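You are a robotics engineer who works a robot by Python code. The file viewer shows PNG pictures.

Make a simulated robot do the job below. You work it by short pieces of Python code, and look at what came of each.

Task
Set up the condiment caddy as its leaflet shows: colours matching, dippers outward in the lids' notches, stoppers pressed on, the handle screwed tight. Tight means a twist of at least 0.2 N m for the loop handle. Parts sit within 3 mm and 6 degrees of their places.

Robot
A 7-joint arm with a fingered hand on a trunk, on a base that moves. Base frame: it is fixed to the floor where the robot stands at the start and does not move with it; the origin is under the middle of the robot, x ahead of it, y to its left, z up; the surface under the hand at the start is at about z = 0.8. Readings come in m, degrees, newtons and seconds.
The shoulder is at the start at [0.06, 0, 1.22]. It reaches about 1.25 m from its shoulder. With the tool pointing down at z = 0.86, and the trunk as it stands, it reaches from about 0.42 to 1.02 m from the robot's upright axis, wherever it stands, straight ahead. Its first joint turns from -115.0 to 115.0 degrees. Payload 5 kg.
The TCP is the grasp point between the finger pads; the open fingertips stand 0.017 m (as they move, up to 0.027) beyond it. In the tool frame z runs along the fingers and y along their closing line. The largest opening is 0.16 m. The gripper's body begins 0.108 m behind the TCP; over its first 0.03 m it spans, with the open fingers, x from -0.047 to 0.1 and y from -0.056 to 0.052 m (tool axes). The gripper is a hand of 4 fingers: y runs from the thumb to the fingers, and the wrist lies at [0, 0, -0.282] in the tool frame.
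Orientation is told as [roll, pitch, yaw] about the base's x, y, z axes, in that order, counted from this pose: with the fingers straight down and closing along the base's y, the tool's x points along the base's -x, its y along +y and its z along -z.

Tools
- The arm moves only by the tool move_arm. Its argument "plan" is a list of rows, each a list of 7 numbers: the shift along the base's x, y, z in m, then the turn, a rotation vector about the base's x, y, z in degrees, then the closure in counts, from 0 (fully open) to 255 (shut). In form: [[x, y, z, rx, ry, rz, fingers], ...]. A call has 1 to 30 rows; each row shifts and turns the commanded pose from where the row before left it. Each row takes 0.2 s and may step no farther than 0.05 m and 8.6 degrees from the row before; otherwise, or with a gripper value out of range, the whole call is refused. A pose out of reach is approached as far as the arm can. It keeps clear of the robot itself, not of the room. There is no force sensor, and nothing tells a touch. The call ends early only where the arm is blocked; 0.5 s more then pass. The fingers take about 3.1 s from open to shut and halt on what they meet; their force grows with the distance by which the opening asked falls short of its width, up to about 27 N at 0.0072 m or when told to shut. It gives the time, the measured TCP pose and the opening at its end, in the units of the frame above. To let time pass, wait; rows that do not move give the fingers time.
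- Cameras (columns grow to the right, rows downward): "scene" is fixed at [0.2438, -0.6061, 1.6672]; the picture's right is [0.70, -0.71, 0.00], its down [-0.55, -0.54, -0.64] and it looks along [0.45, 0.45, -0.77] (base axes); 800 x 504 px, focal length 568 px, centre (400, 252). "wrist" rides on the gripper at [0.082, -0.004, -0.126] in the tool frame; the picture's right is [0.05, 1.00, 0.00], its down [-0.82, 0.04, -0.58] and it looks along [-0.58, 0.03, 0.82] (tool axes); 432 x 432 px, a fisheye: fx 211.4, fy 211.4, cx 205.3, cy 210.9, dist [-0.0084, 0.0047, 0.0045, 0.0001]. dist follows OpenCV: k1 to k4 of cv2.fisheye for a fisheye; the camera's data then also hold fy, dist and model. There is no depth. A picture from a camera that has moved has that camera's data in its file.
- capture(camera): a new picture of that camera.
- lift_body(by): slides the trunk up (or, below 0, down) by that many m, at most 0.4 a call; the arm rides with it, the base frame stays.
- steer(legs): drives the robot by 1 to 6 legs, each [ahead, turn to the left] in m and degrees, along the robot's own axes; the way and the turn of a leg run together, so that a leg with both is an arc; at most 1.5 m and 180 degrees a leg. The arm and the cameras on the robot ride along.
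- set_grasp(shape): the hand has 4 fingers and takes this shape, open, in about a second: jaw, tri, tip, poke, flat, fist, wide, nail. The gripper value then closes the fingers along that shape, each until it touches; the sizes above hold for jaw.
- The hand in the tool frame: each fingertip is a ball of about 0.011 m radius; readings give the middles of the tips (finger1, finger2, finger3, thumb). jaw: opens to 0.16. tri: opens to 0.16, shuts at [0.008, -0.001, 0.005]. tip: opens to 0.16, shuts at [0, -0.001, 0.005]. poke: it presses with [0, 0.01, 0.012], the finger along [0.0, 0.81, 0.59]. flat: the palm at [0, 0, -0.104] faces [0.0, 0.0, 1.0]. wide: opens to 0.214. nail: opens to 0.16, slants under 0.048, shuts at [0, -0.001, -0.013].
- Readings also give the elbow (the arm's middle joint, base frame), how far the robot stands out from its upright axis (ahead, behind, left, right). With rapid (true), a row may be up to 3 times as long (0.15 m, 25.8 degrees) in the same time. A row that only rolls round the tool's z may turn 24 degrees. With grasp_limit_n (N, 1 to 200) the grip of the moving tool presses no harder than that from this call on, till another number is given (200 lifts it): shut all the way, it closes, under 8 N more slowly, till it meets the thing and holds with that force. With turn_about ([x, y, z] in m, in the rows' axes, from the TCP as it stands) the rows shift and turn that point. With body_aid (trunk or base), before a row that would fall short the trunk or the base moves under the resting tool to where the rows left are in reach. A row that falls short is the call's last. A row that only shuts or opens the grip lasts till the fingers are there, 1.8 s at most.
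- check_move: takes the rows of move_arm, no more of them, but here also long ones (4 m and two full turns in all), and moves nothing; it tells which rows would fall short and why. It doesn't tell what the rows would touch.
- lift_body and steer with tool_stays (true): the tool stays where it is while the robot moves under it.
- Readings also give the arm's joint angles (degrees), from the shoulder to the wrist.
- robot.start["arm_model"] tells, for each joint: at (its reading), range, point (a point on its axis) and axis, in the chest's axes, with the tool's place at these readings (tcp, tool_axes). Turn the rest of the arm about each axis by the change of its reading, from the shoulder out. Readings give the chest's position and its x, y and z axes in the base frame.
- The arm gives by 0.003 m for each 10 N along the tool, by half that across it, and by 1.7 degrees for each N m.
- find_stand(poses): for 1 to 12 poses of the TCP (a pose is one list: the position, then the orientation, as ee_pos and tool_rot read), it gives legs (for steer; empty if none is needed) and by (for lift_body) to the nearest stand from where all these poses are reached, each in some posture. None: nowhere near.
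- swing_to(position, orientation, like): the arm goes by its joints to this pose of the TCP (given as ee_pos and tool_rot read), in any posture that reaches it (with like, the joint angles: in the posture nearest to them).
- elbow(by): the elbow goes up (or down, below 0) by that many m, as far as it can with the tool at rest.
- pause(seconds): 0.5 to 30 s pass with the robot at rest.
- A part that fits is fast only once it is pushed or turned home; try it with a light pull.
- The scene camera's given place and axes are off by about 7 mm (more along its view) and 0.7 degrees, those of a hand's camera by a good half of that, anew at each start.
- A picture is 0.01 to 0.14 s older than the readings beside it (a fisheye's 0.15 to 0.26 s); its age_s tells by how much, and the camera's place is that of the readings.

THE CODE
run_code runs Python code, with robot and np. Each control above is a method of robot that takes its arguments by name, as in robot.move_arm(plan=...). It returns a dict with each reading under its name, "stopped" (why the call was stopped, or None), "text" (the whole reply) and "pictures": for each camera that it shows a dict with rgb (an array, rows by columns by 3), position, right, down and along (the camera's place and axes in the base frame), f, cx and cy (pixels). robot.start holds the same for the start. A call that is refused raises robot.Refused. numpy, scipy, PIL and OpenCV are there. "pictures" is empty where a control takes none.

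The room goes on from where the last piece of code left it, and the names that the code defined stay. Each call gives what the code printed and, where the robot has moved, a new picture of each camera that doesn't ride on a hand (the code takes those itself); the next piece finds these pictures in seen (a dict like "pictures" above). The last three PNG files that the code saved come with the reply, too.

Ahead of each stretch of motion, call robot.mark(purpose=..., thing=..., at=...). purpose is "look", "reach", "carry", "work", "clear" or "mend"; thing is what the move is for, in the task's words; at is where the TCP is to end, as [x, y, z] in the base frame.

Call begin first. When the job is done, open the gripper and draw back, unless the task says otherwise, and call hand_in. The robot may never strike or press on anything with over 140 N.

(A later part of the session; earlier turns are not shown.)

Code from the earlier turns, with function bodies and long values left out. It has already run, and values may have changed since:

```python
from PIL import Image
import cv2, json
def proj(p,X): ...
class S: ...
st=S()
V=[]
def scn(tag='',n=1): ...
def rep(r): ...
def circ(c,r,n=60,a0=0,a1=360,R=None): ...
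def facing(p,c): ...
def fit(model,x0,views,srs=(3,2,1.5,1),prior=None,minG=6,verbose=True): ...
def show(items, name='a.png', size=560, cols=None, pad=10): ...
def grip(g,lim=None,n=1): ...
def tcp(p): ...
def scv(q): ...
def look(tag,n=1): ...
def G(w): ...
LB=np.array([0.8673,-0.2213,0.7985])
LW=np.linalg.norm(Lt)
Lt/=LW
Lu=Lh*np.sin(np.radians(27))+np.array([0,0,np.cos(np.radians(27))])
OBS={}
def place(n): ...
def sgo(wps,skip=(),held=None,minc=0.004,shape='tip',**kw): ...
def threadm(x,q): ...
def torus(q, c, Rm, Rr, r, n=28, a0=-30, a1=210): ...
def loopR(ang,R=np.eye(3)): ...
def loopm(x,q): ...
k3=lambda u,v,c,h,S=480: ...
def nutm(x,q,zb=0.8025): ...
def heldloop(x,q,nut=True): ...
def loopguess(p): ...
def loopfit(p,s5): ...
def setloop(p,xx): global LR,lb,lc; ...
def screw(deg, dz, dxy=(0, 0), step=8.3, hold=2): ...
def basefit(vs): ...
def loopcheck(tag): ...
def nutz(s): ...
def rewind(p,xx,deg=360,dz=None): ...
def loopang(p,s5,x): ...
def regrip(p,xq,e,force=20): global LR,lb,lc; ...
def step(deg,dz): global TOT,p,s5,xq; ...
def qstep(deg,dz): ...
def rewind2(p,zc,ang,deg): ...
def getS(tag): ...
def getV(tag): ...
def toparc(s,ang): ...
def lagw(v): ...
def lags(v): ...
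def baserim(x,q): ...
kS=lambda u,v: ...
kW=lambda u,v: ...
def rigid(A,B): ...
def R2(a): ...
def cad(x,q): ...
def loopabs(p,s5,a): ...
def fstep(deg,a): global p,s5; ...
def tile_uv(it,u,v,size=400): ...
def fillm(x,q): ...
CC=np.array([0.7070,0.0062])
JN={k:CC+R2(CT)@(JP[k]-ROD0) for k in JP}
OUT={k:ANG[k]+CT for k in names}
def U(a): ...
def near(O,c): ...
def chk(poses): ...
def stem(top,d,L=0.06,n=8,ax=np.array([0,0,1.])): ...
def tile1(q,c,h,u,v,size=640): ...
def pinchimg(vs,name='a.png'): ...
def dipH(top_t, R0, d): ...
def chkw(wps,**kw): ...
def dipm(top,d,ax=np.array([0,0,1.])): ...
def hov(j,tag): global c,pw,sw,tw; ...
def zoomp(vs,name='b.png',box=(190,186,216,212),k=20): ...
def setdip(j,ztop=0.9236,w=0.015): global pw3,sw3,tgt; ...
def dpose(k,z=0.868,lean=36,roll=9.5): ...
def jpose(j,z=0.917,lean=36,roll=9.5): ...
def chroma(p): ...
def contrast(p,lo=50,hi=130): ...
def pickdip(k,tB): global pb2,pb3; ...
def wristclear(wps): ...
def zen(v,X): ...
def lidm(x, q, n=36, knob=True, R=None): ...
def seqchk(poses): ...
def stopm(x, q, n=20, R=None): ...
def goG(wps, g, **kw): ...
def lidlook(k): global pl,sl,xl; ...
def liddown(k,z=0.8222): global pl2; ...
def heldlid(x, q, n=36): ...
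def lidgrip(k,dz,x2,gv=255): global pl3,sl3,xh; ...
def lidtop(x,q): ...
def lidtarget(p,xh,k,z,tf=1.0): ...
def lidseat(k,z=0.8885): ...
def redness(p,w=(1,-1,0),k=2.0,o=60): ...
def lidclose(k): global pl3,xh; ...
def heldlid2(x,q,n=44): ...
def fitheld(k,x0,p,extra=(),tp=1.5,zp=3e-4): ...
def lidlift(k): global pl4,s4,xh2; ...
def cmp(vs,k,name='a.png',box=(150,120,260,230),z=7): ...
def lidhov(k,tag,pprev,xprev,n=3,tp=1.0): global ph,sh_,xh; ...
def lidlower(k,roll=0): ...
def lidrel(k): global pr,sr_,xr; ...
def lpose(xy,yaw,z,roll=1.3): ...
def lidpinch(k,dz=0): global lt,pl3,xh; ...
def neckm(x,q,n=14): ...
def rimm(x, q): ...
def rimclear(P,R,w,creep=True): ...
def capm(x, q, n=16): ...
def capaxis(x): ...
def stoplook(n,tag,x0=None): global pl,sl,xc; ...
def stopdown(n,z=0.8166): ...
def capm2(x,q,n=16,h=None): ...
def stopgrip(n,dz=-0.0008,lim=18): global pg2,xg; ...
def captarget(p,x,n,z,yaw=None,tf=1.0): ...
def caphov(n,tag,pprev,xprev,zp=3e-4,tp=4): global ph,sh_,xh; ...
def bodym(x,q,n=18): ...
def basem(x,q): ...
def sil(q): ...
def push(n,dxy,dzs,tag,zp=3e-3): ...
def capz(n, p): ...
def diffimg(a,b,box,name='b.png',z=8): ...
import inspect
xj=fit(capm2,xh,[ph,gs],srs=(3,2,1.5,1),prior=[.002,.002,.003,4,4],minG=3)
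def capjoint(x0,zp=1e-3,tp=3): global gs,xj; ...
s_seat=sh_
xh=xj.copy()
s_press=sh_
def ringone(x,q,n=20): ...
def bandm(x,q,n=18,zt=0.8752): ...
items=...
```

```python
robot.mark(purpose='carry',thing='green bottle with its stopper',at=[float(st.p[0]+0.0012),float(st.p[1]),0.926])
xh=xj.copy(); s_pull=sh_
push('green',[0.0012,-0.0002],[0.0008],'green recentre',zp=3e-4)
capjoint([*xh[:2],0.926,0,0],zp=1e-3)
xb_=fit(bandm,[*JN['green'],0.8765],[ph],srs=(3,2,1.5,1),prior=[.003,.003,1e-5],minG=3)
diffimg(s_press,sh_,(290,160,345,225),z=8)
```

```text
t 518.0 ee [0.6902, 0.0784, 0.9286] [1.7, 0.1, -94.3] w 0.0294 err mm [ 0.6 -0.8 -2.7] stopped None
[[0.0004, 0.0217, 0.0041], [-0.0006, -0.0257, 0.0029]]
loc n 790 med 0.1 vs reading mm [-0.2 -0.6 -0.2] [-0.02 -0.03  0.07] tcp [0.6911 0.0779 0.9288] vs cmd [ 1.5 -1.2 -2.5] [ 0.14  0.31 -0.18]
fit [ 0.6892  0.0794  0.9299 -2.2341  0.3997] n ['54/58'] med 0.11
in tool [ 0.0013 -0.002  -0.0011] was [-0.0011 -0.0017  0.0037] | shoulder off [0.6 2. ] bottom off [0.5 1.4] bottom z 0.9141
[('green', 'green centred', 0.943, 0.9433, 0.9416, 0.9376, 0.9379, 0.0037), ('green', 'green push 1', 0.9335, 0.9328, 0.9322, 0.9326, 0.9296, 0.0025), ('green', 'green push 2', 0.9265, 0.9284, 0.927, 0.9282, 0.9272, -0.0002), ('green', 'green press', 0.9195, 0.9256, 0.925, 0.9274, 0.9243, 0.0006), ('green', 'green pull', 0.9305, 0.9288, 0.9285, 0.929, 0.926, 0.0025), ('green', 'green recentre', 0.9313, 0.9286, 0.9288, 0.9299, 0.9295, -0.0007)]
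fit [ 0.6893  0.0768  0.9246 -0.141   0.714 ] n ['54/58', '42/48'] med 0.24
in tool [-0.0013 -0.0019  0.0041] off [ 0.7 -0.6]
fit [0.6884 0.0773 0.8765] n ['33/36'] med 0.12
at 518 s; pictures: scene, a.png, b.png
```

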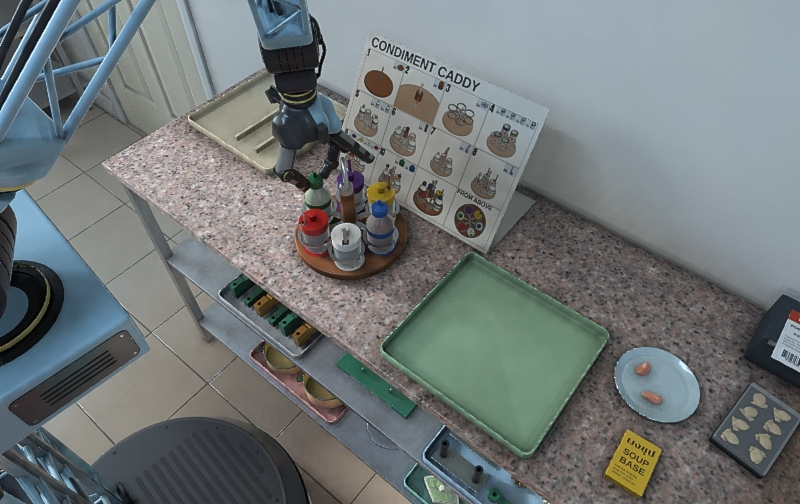

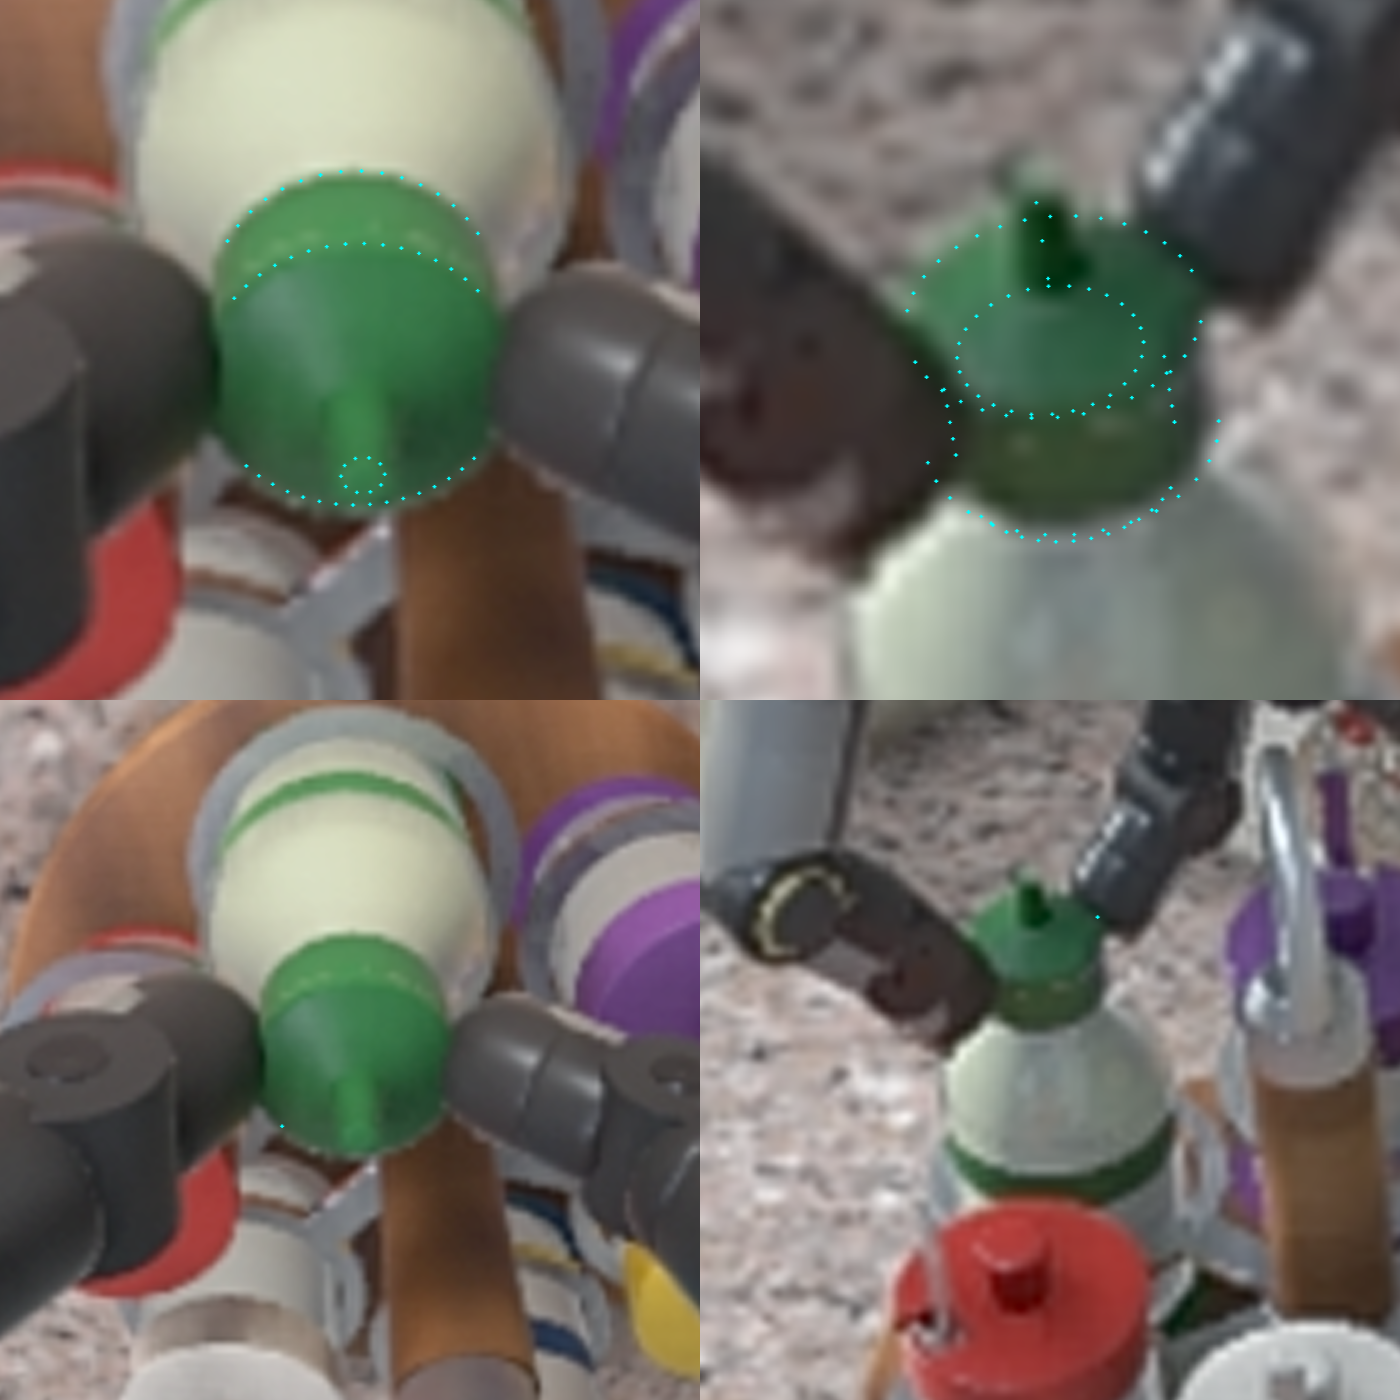

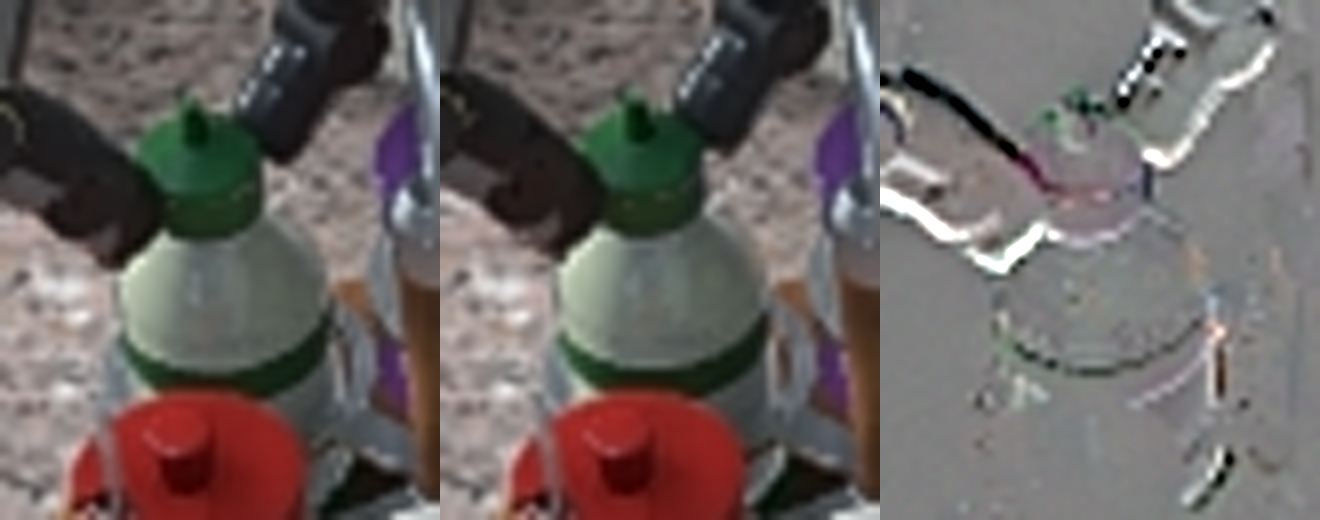

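```python
xh=xj.copy()
push('green',[0.0005,0.0003],[0.002],'green free',zp=3e-4)
capjoint([*JN['green'],0.928,0,0],zp=1e-3)
dz=tcp(ph)[0][2]-0.9288
xb_=fit(bandm,[*JN['green'],0.876+dz],[ph],srs=(3,2,1.5,1),prior=[.003,.003,1e-5],minG=3)
xr_=fit(ringone,[0.690,0.0778,0.846],[ph],srs=(2,1.5,1),prior=[.003,.003,.0003],minG=3)
diffimg(s_press,sh_,(290,160,345,225),z=8)
```

```text
t 518.7 ee [0.6907, 0.0781, 0.9317] [1.7, 0.1, -94.3] w 0.0294 err mm [ 0.6 -1.4 -1.6] stopped None
[[0.0004, 0.0217, 0.0041], [-0.0006, -0.0257, 0.0029]]
loc n 790 med 0.1 vs reading mm [-0.3  0.3  0.1] [-0.06  0.01  0.04] tcp [0.6918 0.0787 0.9313] vs cmd [ 1.8 -0.7 -2. ] [ 0.16  0.31 -0.2 ]
fit [ 0.6899  0.0802  0.9324 -2.2675  0.6745] n ['54/58'] med 0.13
in tool [ 0.0013 -0.002  -0.0011] was [-0.0013 -0.0019  0.0041] | shoulder off [1.3 2.8] bottom off [1.1 2.2] bottom z 0.9166
[('green', 'green push 1', 0.9335, 0.9328, 0.9322, 0.9326, 0.9296, 0.0025), ('green', 'green push 2', 0.9265, 0.9284, 0.927, 0.9282, 0.9272, -0.0002), ('green', 'green press', 0.9195, 0.9256, 0.925, 0.9274, 0.9243, 0.0006), ('green', 'green pull', 0.9305, 0.9288, 0.9285, 0.929, 0.926, 0.0025), ('green', 'green recentre', 0.9313, 0.9286, 0.9288, 0.9299, 0.9295, -0.0007), ('green', 'green free', 0.9333, 0.9317, 0.9313, 0.9324, 0.9314, -0.0002)]
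fit [ 0.69    0.0775  0.9269 -0.0552  1.0576] n ['55/58', '44/48'] med 0.2
in tool [-0.0013 -0.0019  0.0043] off [1.4 0.1]
fit [0.689  0.0779 0.8785] n ['32/36'] med 0.12
fit [0.6904 0.0779 0.846 ] n ['35/36'] med 0.21
at 519 s; pictures: scene, a.png, b.png
```

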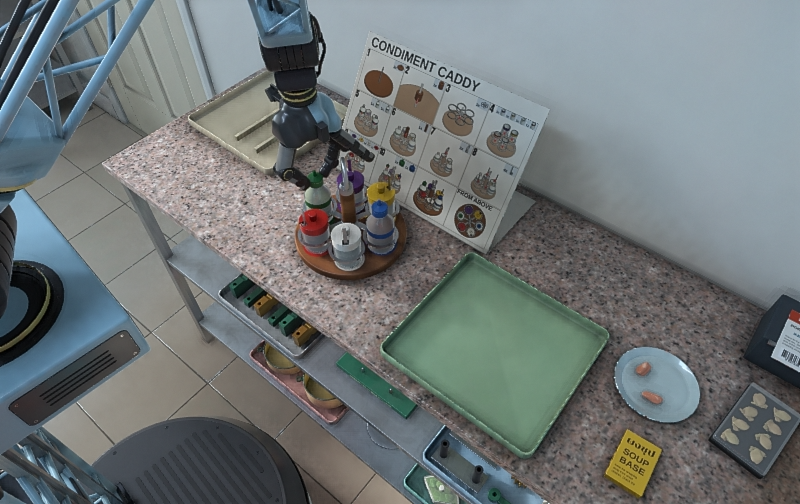

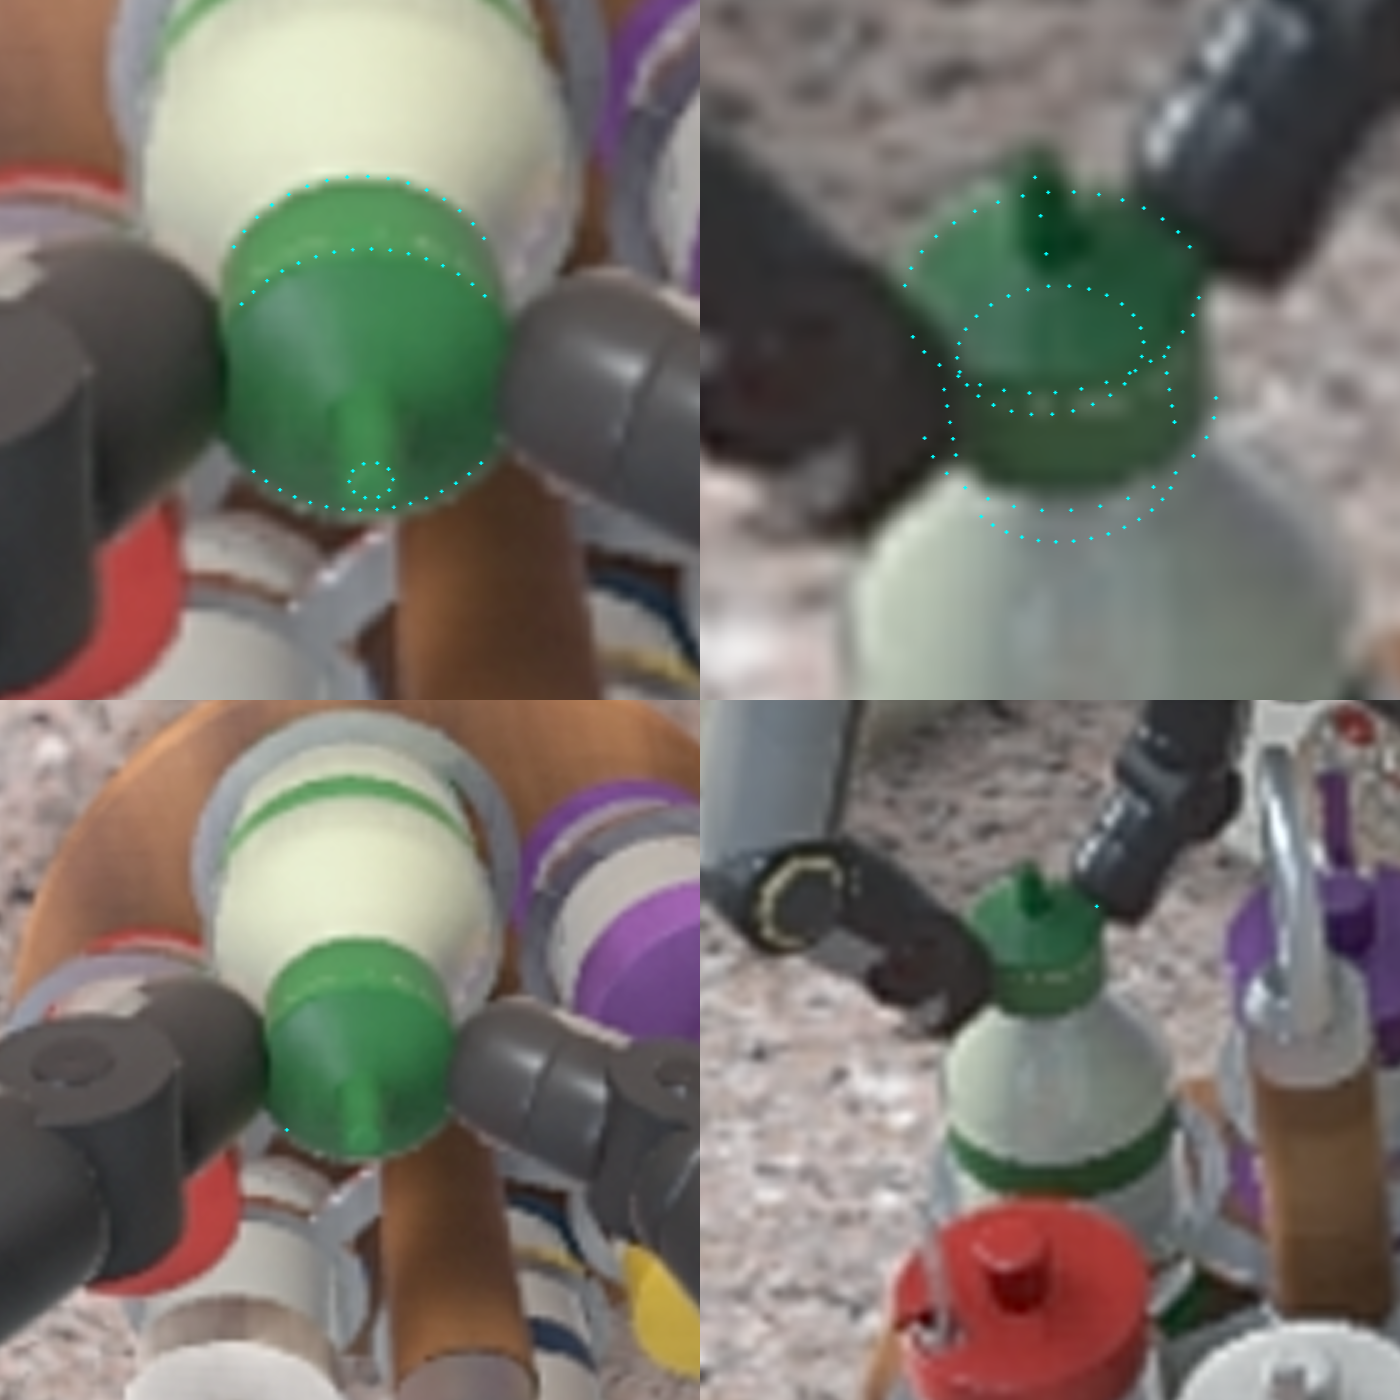

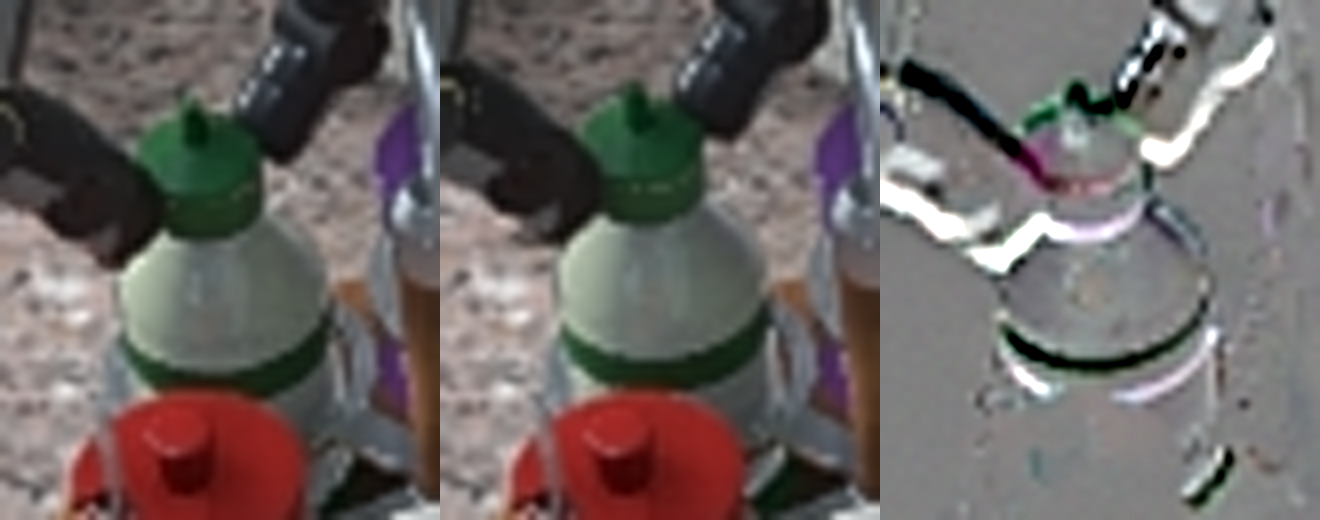

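```python
xh=xj.copy()
rows=[[0.0007,-0.0007,0,0,0,0,255],[0,0,-0.0025,0,0,0,255],[0,0,-0.002,0,0,0,255],[-0.0015,0.0002,-0.0018,0,0,0,255]]+[[0,0,0,0,0,0,255]]*2
r=robot.move_arm(plan=rows); st.p=st.p+np.array(rows)[:,:3].sum(0); rep(r)
caphov('green','green set down',ph,xh,zp=3e-4)
capjoint([*JN['green'],0.9244,0,0],zp=5e-4)
xb_=fit(bandm,[*JN['green'],0.8752],[ph],srs=(3,2,1.5,1),prior=[.003,.003,1e-5],minG=3)
xr_=fit(ringone,[0.690,0.0778,0.846],[ph],srs=(2,1.5,1),prior=[.003,.003,.0003],minG=3)
diffimg(s_press,sh_,(290,160,345,225),z=8)
```

```text
t 520.1 ee [0.6911, 0.0782, 0.9298] [1.8, 0.1, -94.2] w 0.0298 err mm [ 1.8 -0.8  2.8] stopped None
loc n 784 med 0.1 vs reading mm [-0.5  0.7 -1.9] [-0.03 -0.    0.05] tcp [0.6913 0.0786 0.9272] vs cmd [ 2.  -0.3  0.3] [ 0.16  0.24 -0.13]
fit [ 0.6894  0.0797  0.9278 -1.9338  0.696 ] n ['53/58'] med 0.13
in tool [ 0.001  -0.0019 -0.0006] was [-0.0013 -0.0019  0.0043] | shoulder off [0.8 2.3] bottom off [0.6 1.8] bottom z 0.912
fit [ 0.6889  0.0772  0.9233  1.3837 -1.4971] n ['46/58', '41/48'] med 0.17
in tool [-0.0016 -0.0024  0.0038] off [ 0.3 -0.2]
fit [0.6892 0.078  0.8752] n ['33/36'] med 0.11
fit [0.6901 0.0779 0.8461] n ['34/36'] med 0.21
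at 520 s; pictures: scene, a.png, b.png
```

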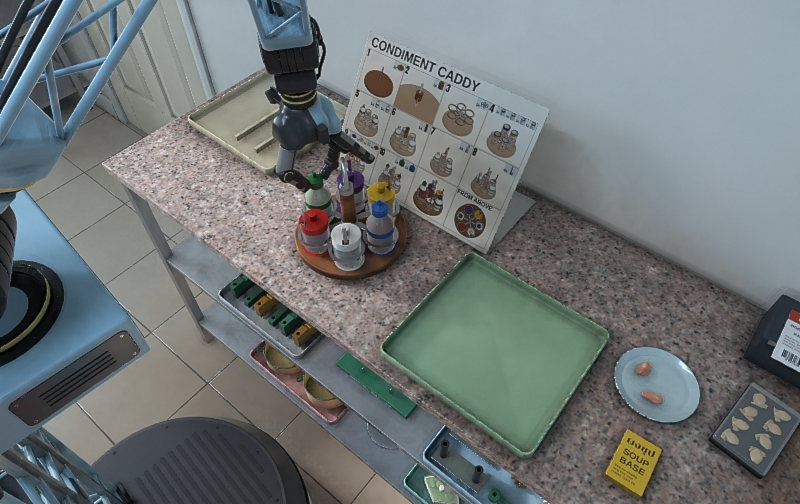

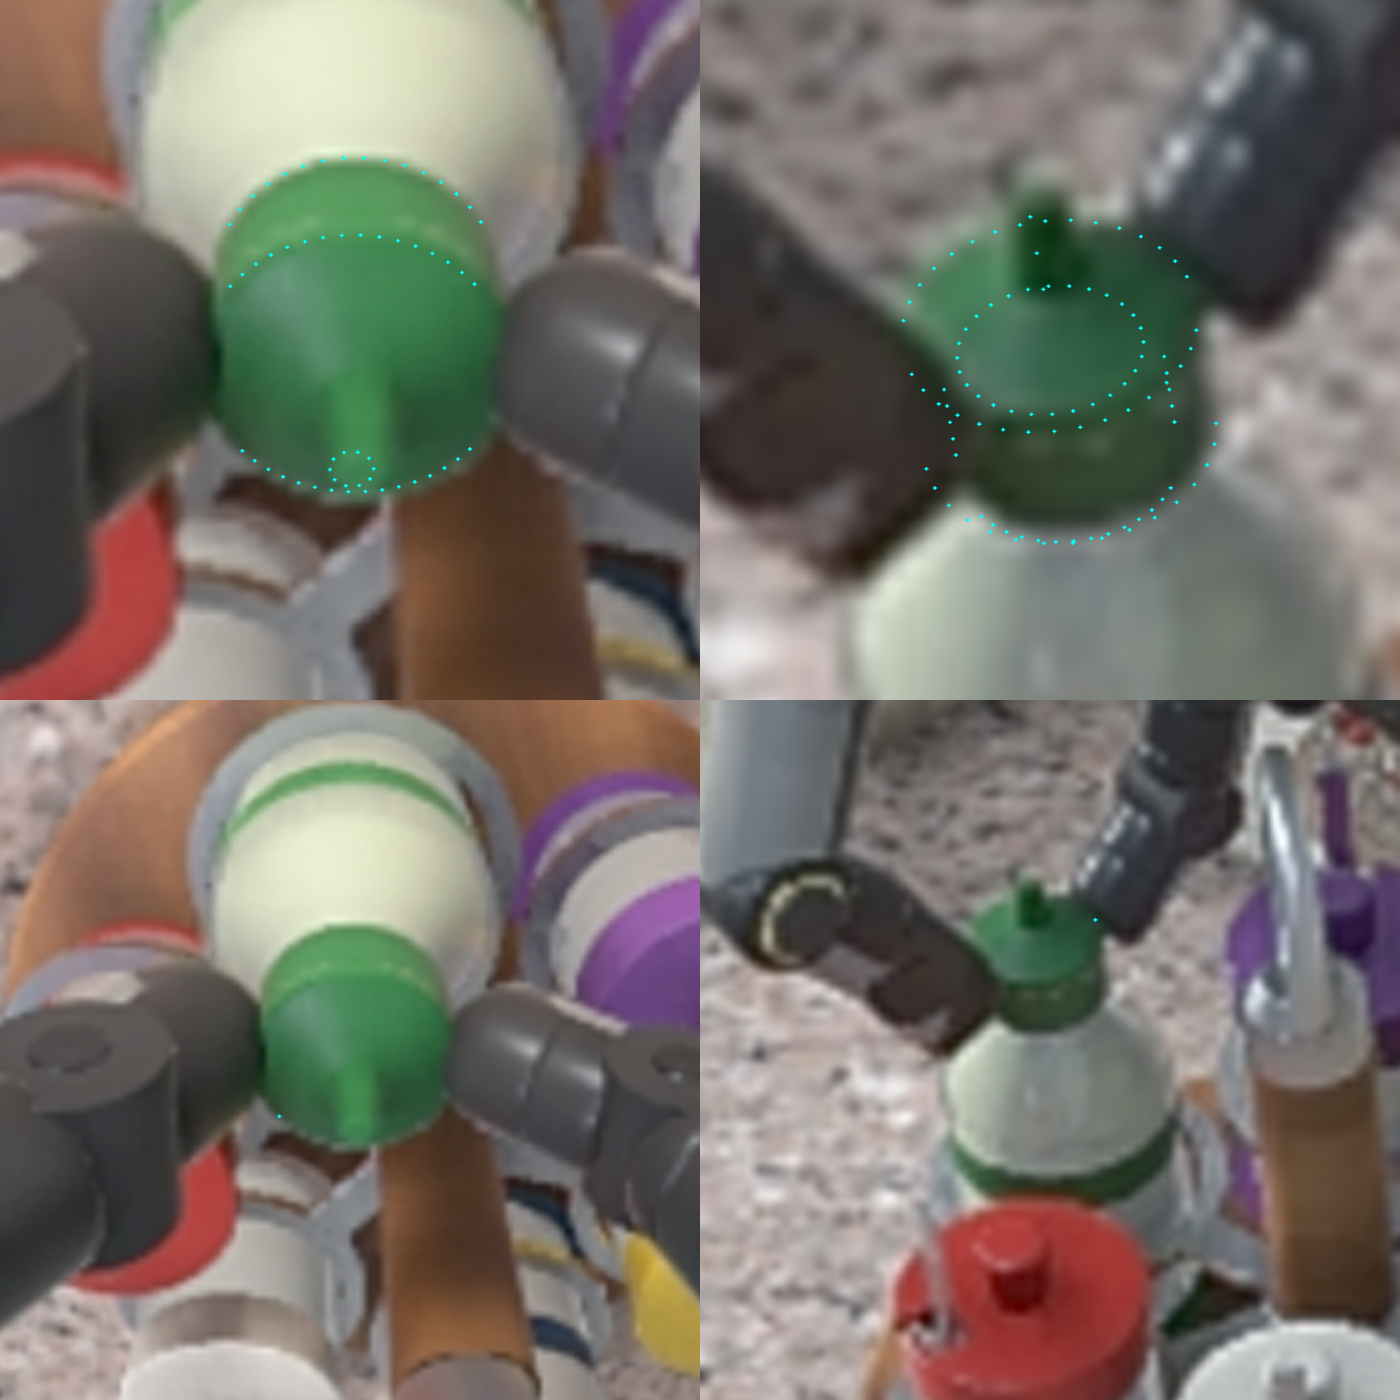

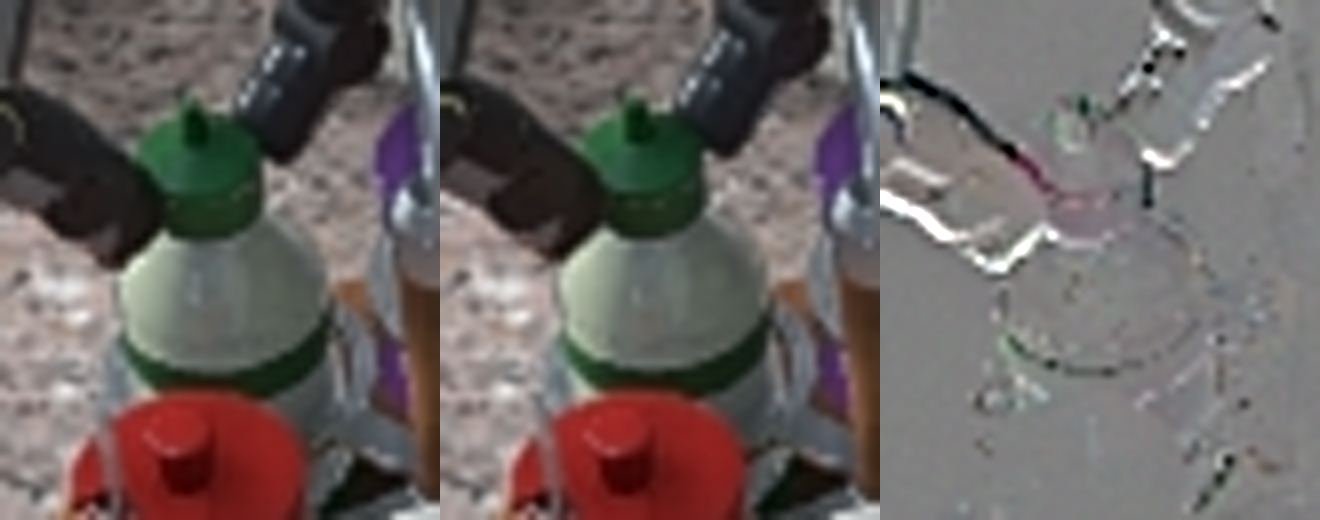

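```python
Pend=np.array([0.68,0.10,1.09])
robot.mark(purpose='clear',thing='green stopper',at=[float(x) for x in Pend])
grip(G(0.04),n=1)
OBS['cap green']=[(0.6892,0.0778,0.015,0.927),(0.6892,0.0778,0.0035,0.941)]
wps=[(st.p+[0,0,0.035],st.R,None,0.02),(np.array([0.685,0.092,1.03]),st.R,G(0.05)),(Pend,st.R,G(0.10))]
sgo(wps,skip=('cap green','greenbot'))
pf,sf=look('final',4); sf=scv(scn('final',n=10))
c=np.array([*CC,0.88])
show([(pf,np.array([[*CC,0.8,1,0,0]]),c,110),(sf,np.array([[*CC,0.8,1,0,0]]),c+[0,0,0.01],72)],'a.png',900)
```

```text
t 521.6 ee [0.6904, 0.0777, 0.9267] [1.7, 0.1, -94.2] w 0.0403 err mm [ 1.1 -1.3 -0.3] stopped None
[[0.0301, 0.116, -0.0083], [-0.0002, 0.0292, 0.0056], [-0.0291, 0.1207, -0.0118], [-0.0011, -0.032, 0.0039]]
min clearance (np.float64(0.0152), 'spare-loop', array([0.689, 0.079, 0.929]))
t 523.8 ee [0.6801, 0.1001, 1.0914] [1.7, 0.1, -94.2] w 0.0962 err mm [0.1 0.1 1.4] stopped None
loc n 1290 med 0.08 vs reading mm [ 0.2 -0.7 -0.5] [-0.05 -0.16 -0.01] tcp [0.6804 0.0988 1.09  ] vs cmd [ 0.4 -1.2 -0. ] [ 0.16  0.16 -0.17]
at 524 s; pictures: scene, a.png
```

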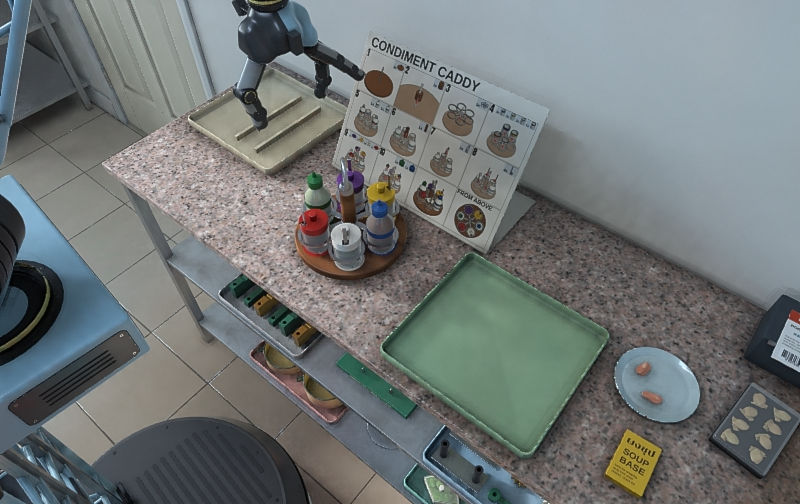

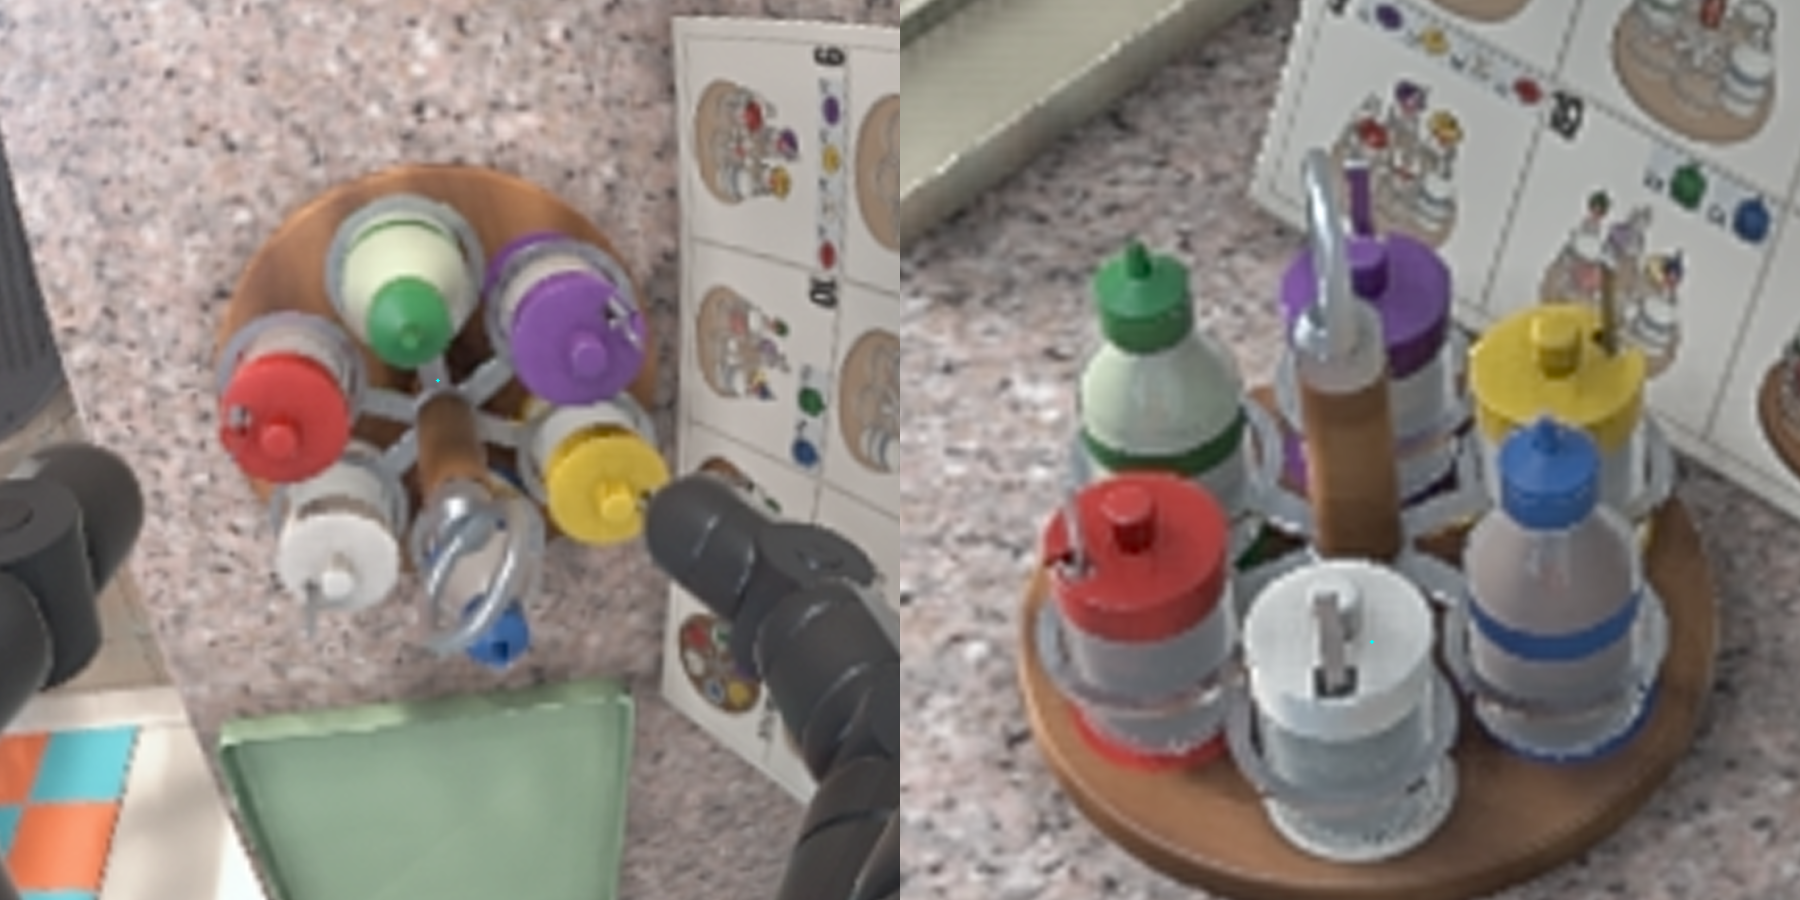

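```python
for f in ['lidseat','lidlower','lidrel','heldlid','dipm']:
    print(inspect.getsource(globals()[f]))
s0=robot.start['pictures']['scene']['rgb']
Image.fromarray(np.vstack([s0,sf['rgb']])).resize((1200,1512),Image.BICUBIC).save('b.png')
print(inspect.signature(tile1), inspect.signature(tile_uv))
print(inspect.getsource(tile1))
```

```text
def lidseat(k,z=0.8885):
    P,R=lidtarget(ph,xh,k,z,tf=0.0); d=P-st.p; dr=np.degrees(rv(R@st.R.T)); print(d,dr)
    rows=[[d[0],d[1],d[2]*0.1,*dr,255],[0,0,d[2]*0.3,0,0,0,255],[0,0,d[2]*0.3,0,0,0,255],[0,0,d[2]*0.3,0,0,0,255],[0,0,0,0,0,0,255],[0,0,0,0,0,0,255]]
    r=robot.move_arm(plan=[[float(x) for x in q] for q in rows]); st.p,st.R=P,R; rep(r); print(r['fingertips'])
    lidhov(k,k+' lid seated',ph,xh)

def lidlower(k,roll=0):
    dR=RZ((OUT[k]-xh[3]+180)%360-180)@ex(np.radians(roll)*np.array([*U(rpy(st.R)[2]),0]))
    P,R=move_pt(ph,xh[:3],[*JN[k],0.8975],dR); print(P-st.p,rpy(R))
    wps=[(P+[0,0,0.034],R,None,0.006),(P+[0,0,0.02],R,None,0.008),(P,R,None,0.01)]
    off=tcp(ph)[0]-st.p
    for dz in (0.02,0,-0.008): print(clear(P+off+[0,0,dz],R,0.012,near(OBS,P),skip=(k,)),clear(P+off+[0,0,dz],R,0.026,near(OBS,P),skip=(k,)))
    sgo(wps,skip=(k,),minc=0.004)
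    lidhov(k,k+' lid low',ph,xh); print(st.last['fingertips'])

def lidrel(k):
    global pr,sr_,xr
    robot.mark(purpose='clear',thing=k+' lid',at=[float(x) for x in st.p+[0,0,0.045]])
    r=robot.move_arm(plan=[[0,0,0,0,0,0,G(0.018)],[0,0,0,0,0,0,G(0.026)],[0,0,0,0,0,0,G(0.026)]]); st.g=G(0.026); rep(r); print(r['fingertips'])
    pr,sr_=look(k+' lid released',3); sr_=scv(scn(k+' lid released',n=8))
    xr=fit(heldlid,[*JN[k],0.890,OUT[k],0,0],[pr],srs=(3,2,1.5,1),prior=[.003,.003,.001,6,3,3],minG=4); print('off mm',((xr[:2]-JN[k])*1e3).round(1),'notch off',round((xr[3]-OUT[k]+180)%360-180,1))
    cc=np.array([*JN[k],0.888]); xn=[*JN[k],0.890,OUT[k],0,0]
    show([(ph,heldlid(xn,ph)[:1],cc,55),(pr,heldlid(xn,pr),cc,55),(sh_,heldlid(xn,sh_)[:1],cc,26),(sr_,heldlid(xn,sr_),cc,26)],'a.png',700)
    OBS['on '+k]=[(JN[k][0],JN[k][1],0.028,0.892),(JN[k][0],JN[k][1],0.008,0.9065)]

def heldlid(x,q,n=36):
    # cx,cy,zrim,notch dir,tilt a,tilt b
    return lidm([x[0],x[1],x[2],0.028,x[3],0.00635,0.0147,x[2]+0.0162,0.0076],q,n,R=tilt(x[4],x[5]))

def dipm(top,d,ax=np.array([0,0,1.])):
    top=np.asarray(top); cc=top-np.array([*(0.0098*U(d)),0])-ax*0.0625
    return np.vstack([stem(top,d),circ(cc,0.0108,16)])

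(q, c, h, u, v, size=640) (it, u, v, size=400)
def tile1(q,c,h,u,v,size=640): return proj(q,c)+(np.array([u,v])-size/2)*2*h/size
at 524 s; pictures: b.png
```

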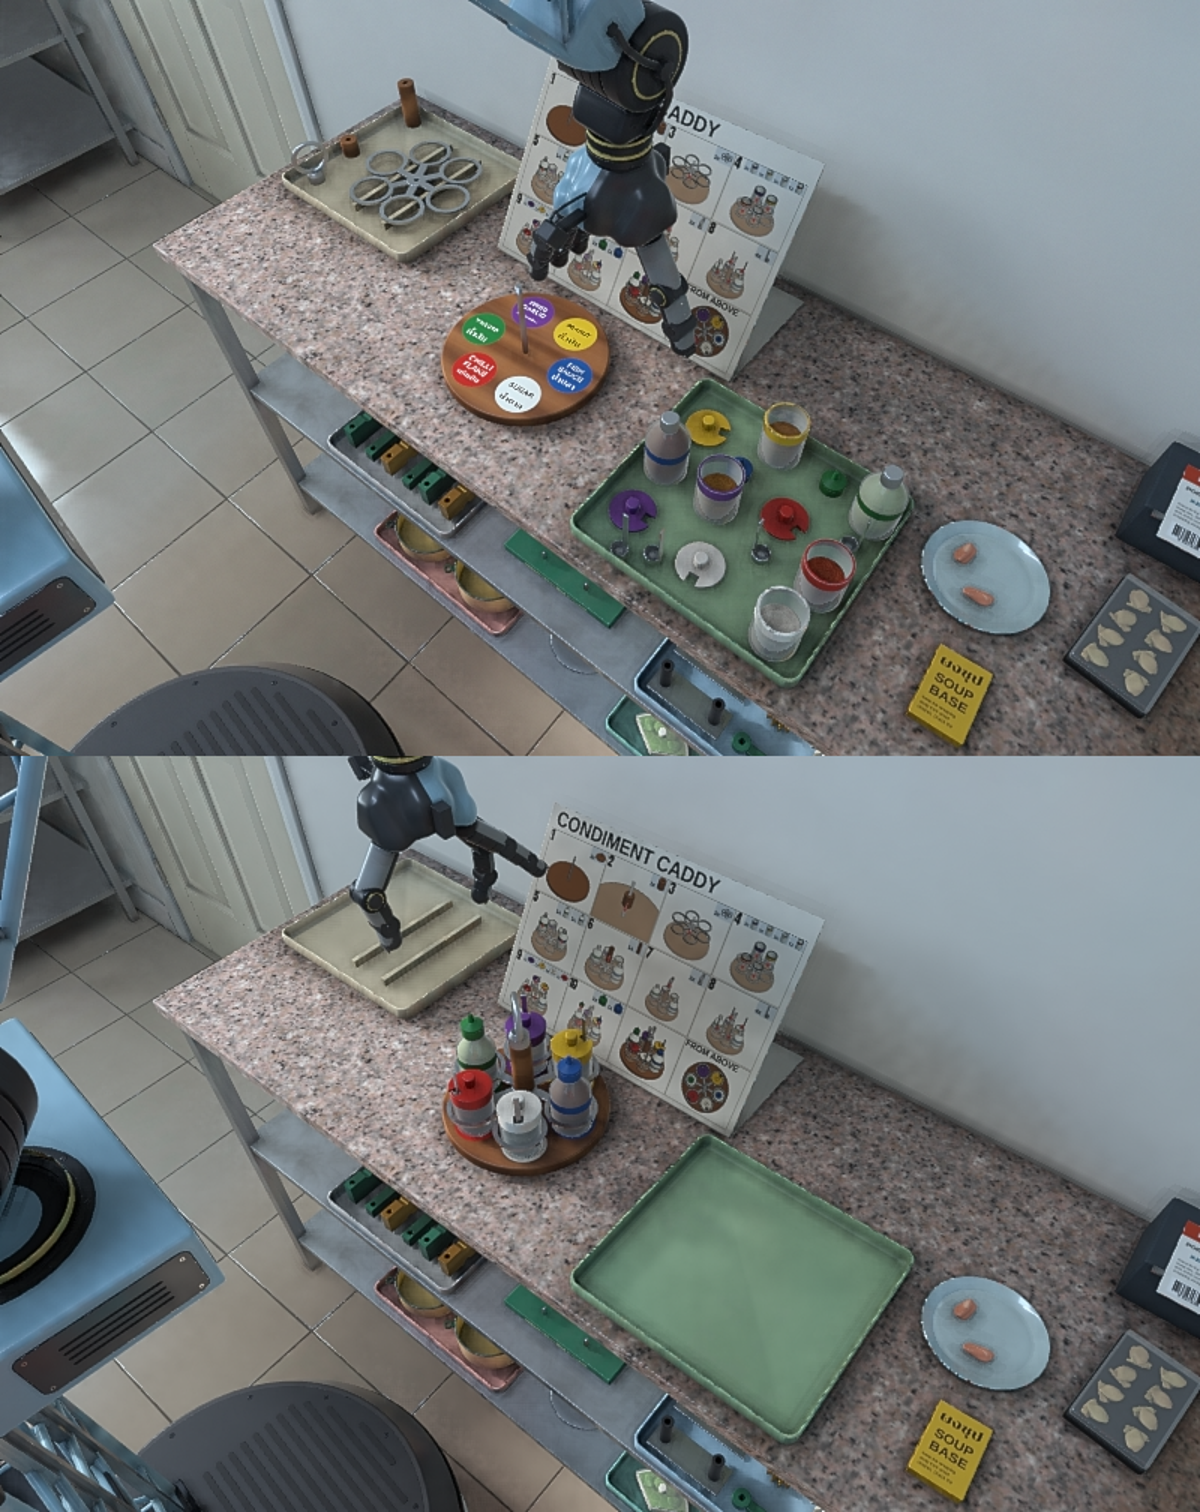

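```python
C=[];Cs=[]
for k in ('yellow','purple','red','white'):
    nom=np.array(CC)+0.073*U(OUT[k])
    x=fit(heldlid,[*JN[k],0.890,OUT[k],0,0],[pf,sf],srs=(1.5,1),prior=[.002,.002,.001,4,2,2],minG=4,verbose=False)
    print(k,'vs jar',((x[:2]-JN[k])*1e3).round(1),'vs nominal',((x[:2]-nom)*1e3).round(1),'z',x[2].round(4),'notch',round((x[3]-OUT[k]+180)%360-180,1),'tilt',x[4:].round(1))
    xn=[*JN[k],0.890,OUT[k],0,0]; C.append(heldlid(xn,pf)); Cs.append(heldlid(xn,sf))
for k,c0 in (('blue',[0.7259,-0.0649]),('green',[0.6892,0.0778])):
    nom=np.array(CC)+0.073*U(OUT[k])
    x=fit(bandm,[*c0,0.8752],[pf,sf] if k=='green' else [sf],srs=(1.5,1),prior=[.002,.002,1e-4],minG=3,verbose=False)
    print(k,'bottle vs nominal',((x[:2]-nom)*1e3).round(1))
    xx=[*c0,0.9245,0,0]; C.append(capm(xx,pf)); Cs.append(capm(xx,sf))
c=np.array([*CC,0.88])
show([(pf,np.vstack(C),c,70),(sf,np.vstack(Cs),c+[0,0,0.01],62)],'a.png',900)
# leaflet rectified from the wrist picture
def leaf(q,u0,u1,v0,v1,k=5000):
    uu,vv=np.meshgrid(np.arange(u0,u1,1/k),np.arange(v1,v0,-1/k)); X=LB+uu[...,None]*Lt+vv[...,None]*Lu
    a=proj(q,X.reshape(-1,3)).reshape(*uu.shape,2).astype(np.float32); return cv2.remap(q['rgb'],a[...,0],a[...,1],cv2.INTER_CUBIC)
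im=leaf(pf,-0.01,LW+0.01,-0.005,0.27,4200)
Image.fromarray(im).save('b.png')
```

```text
yellow vs jar [0.3 0.6] vs nominal [0.4 0.8] z 0.8887 notch -2.1 tilt [-1.1 -0.7]
purple vs jar [ 0.5 -0.3] vs nominal [ 0.9 -0.2] z 0.8879 notch 2.8 tilt [-1.6 -0.9]
red vs jar [-0.3  0.1] vs nominal [0.5 0.8] z 0.8886 notch -1.6 tilt [-0.7 -1.9]
white vs jar [-0.  1.] vs nominal [-0.1  0.2] z 0.8896 notch 2.2 tilt [-0.8  0.2]
blue bottle vs nominal [-0.7  0.1]
green bottle vs nominal [1.6 2. ]
at 524 s; pictures: a.png, b.png
```

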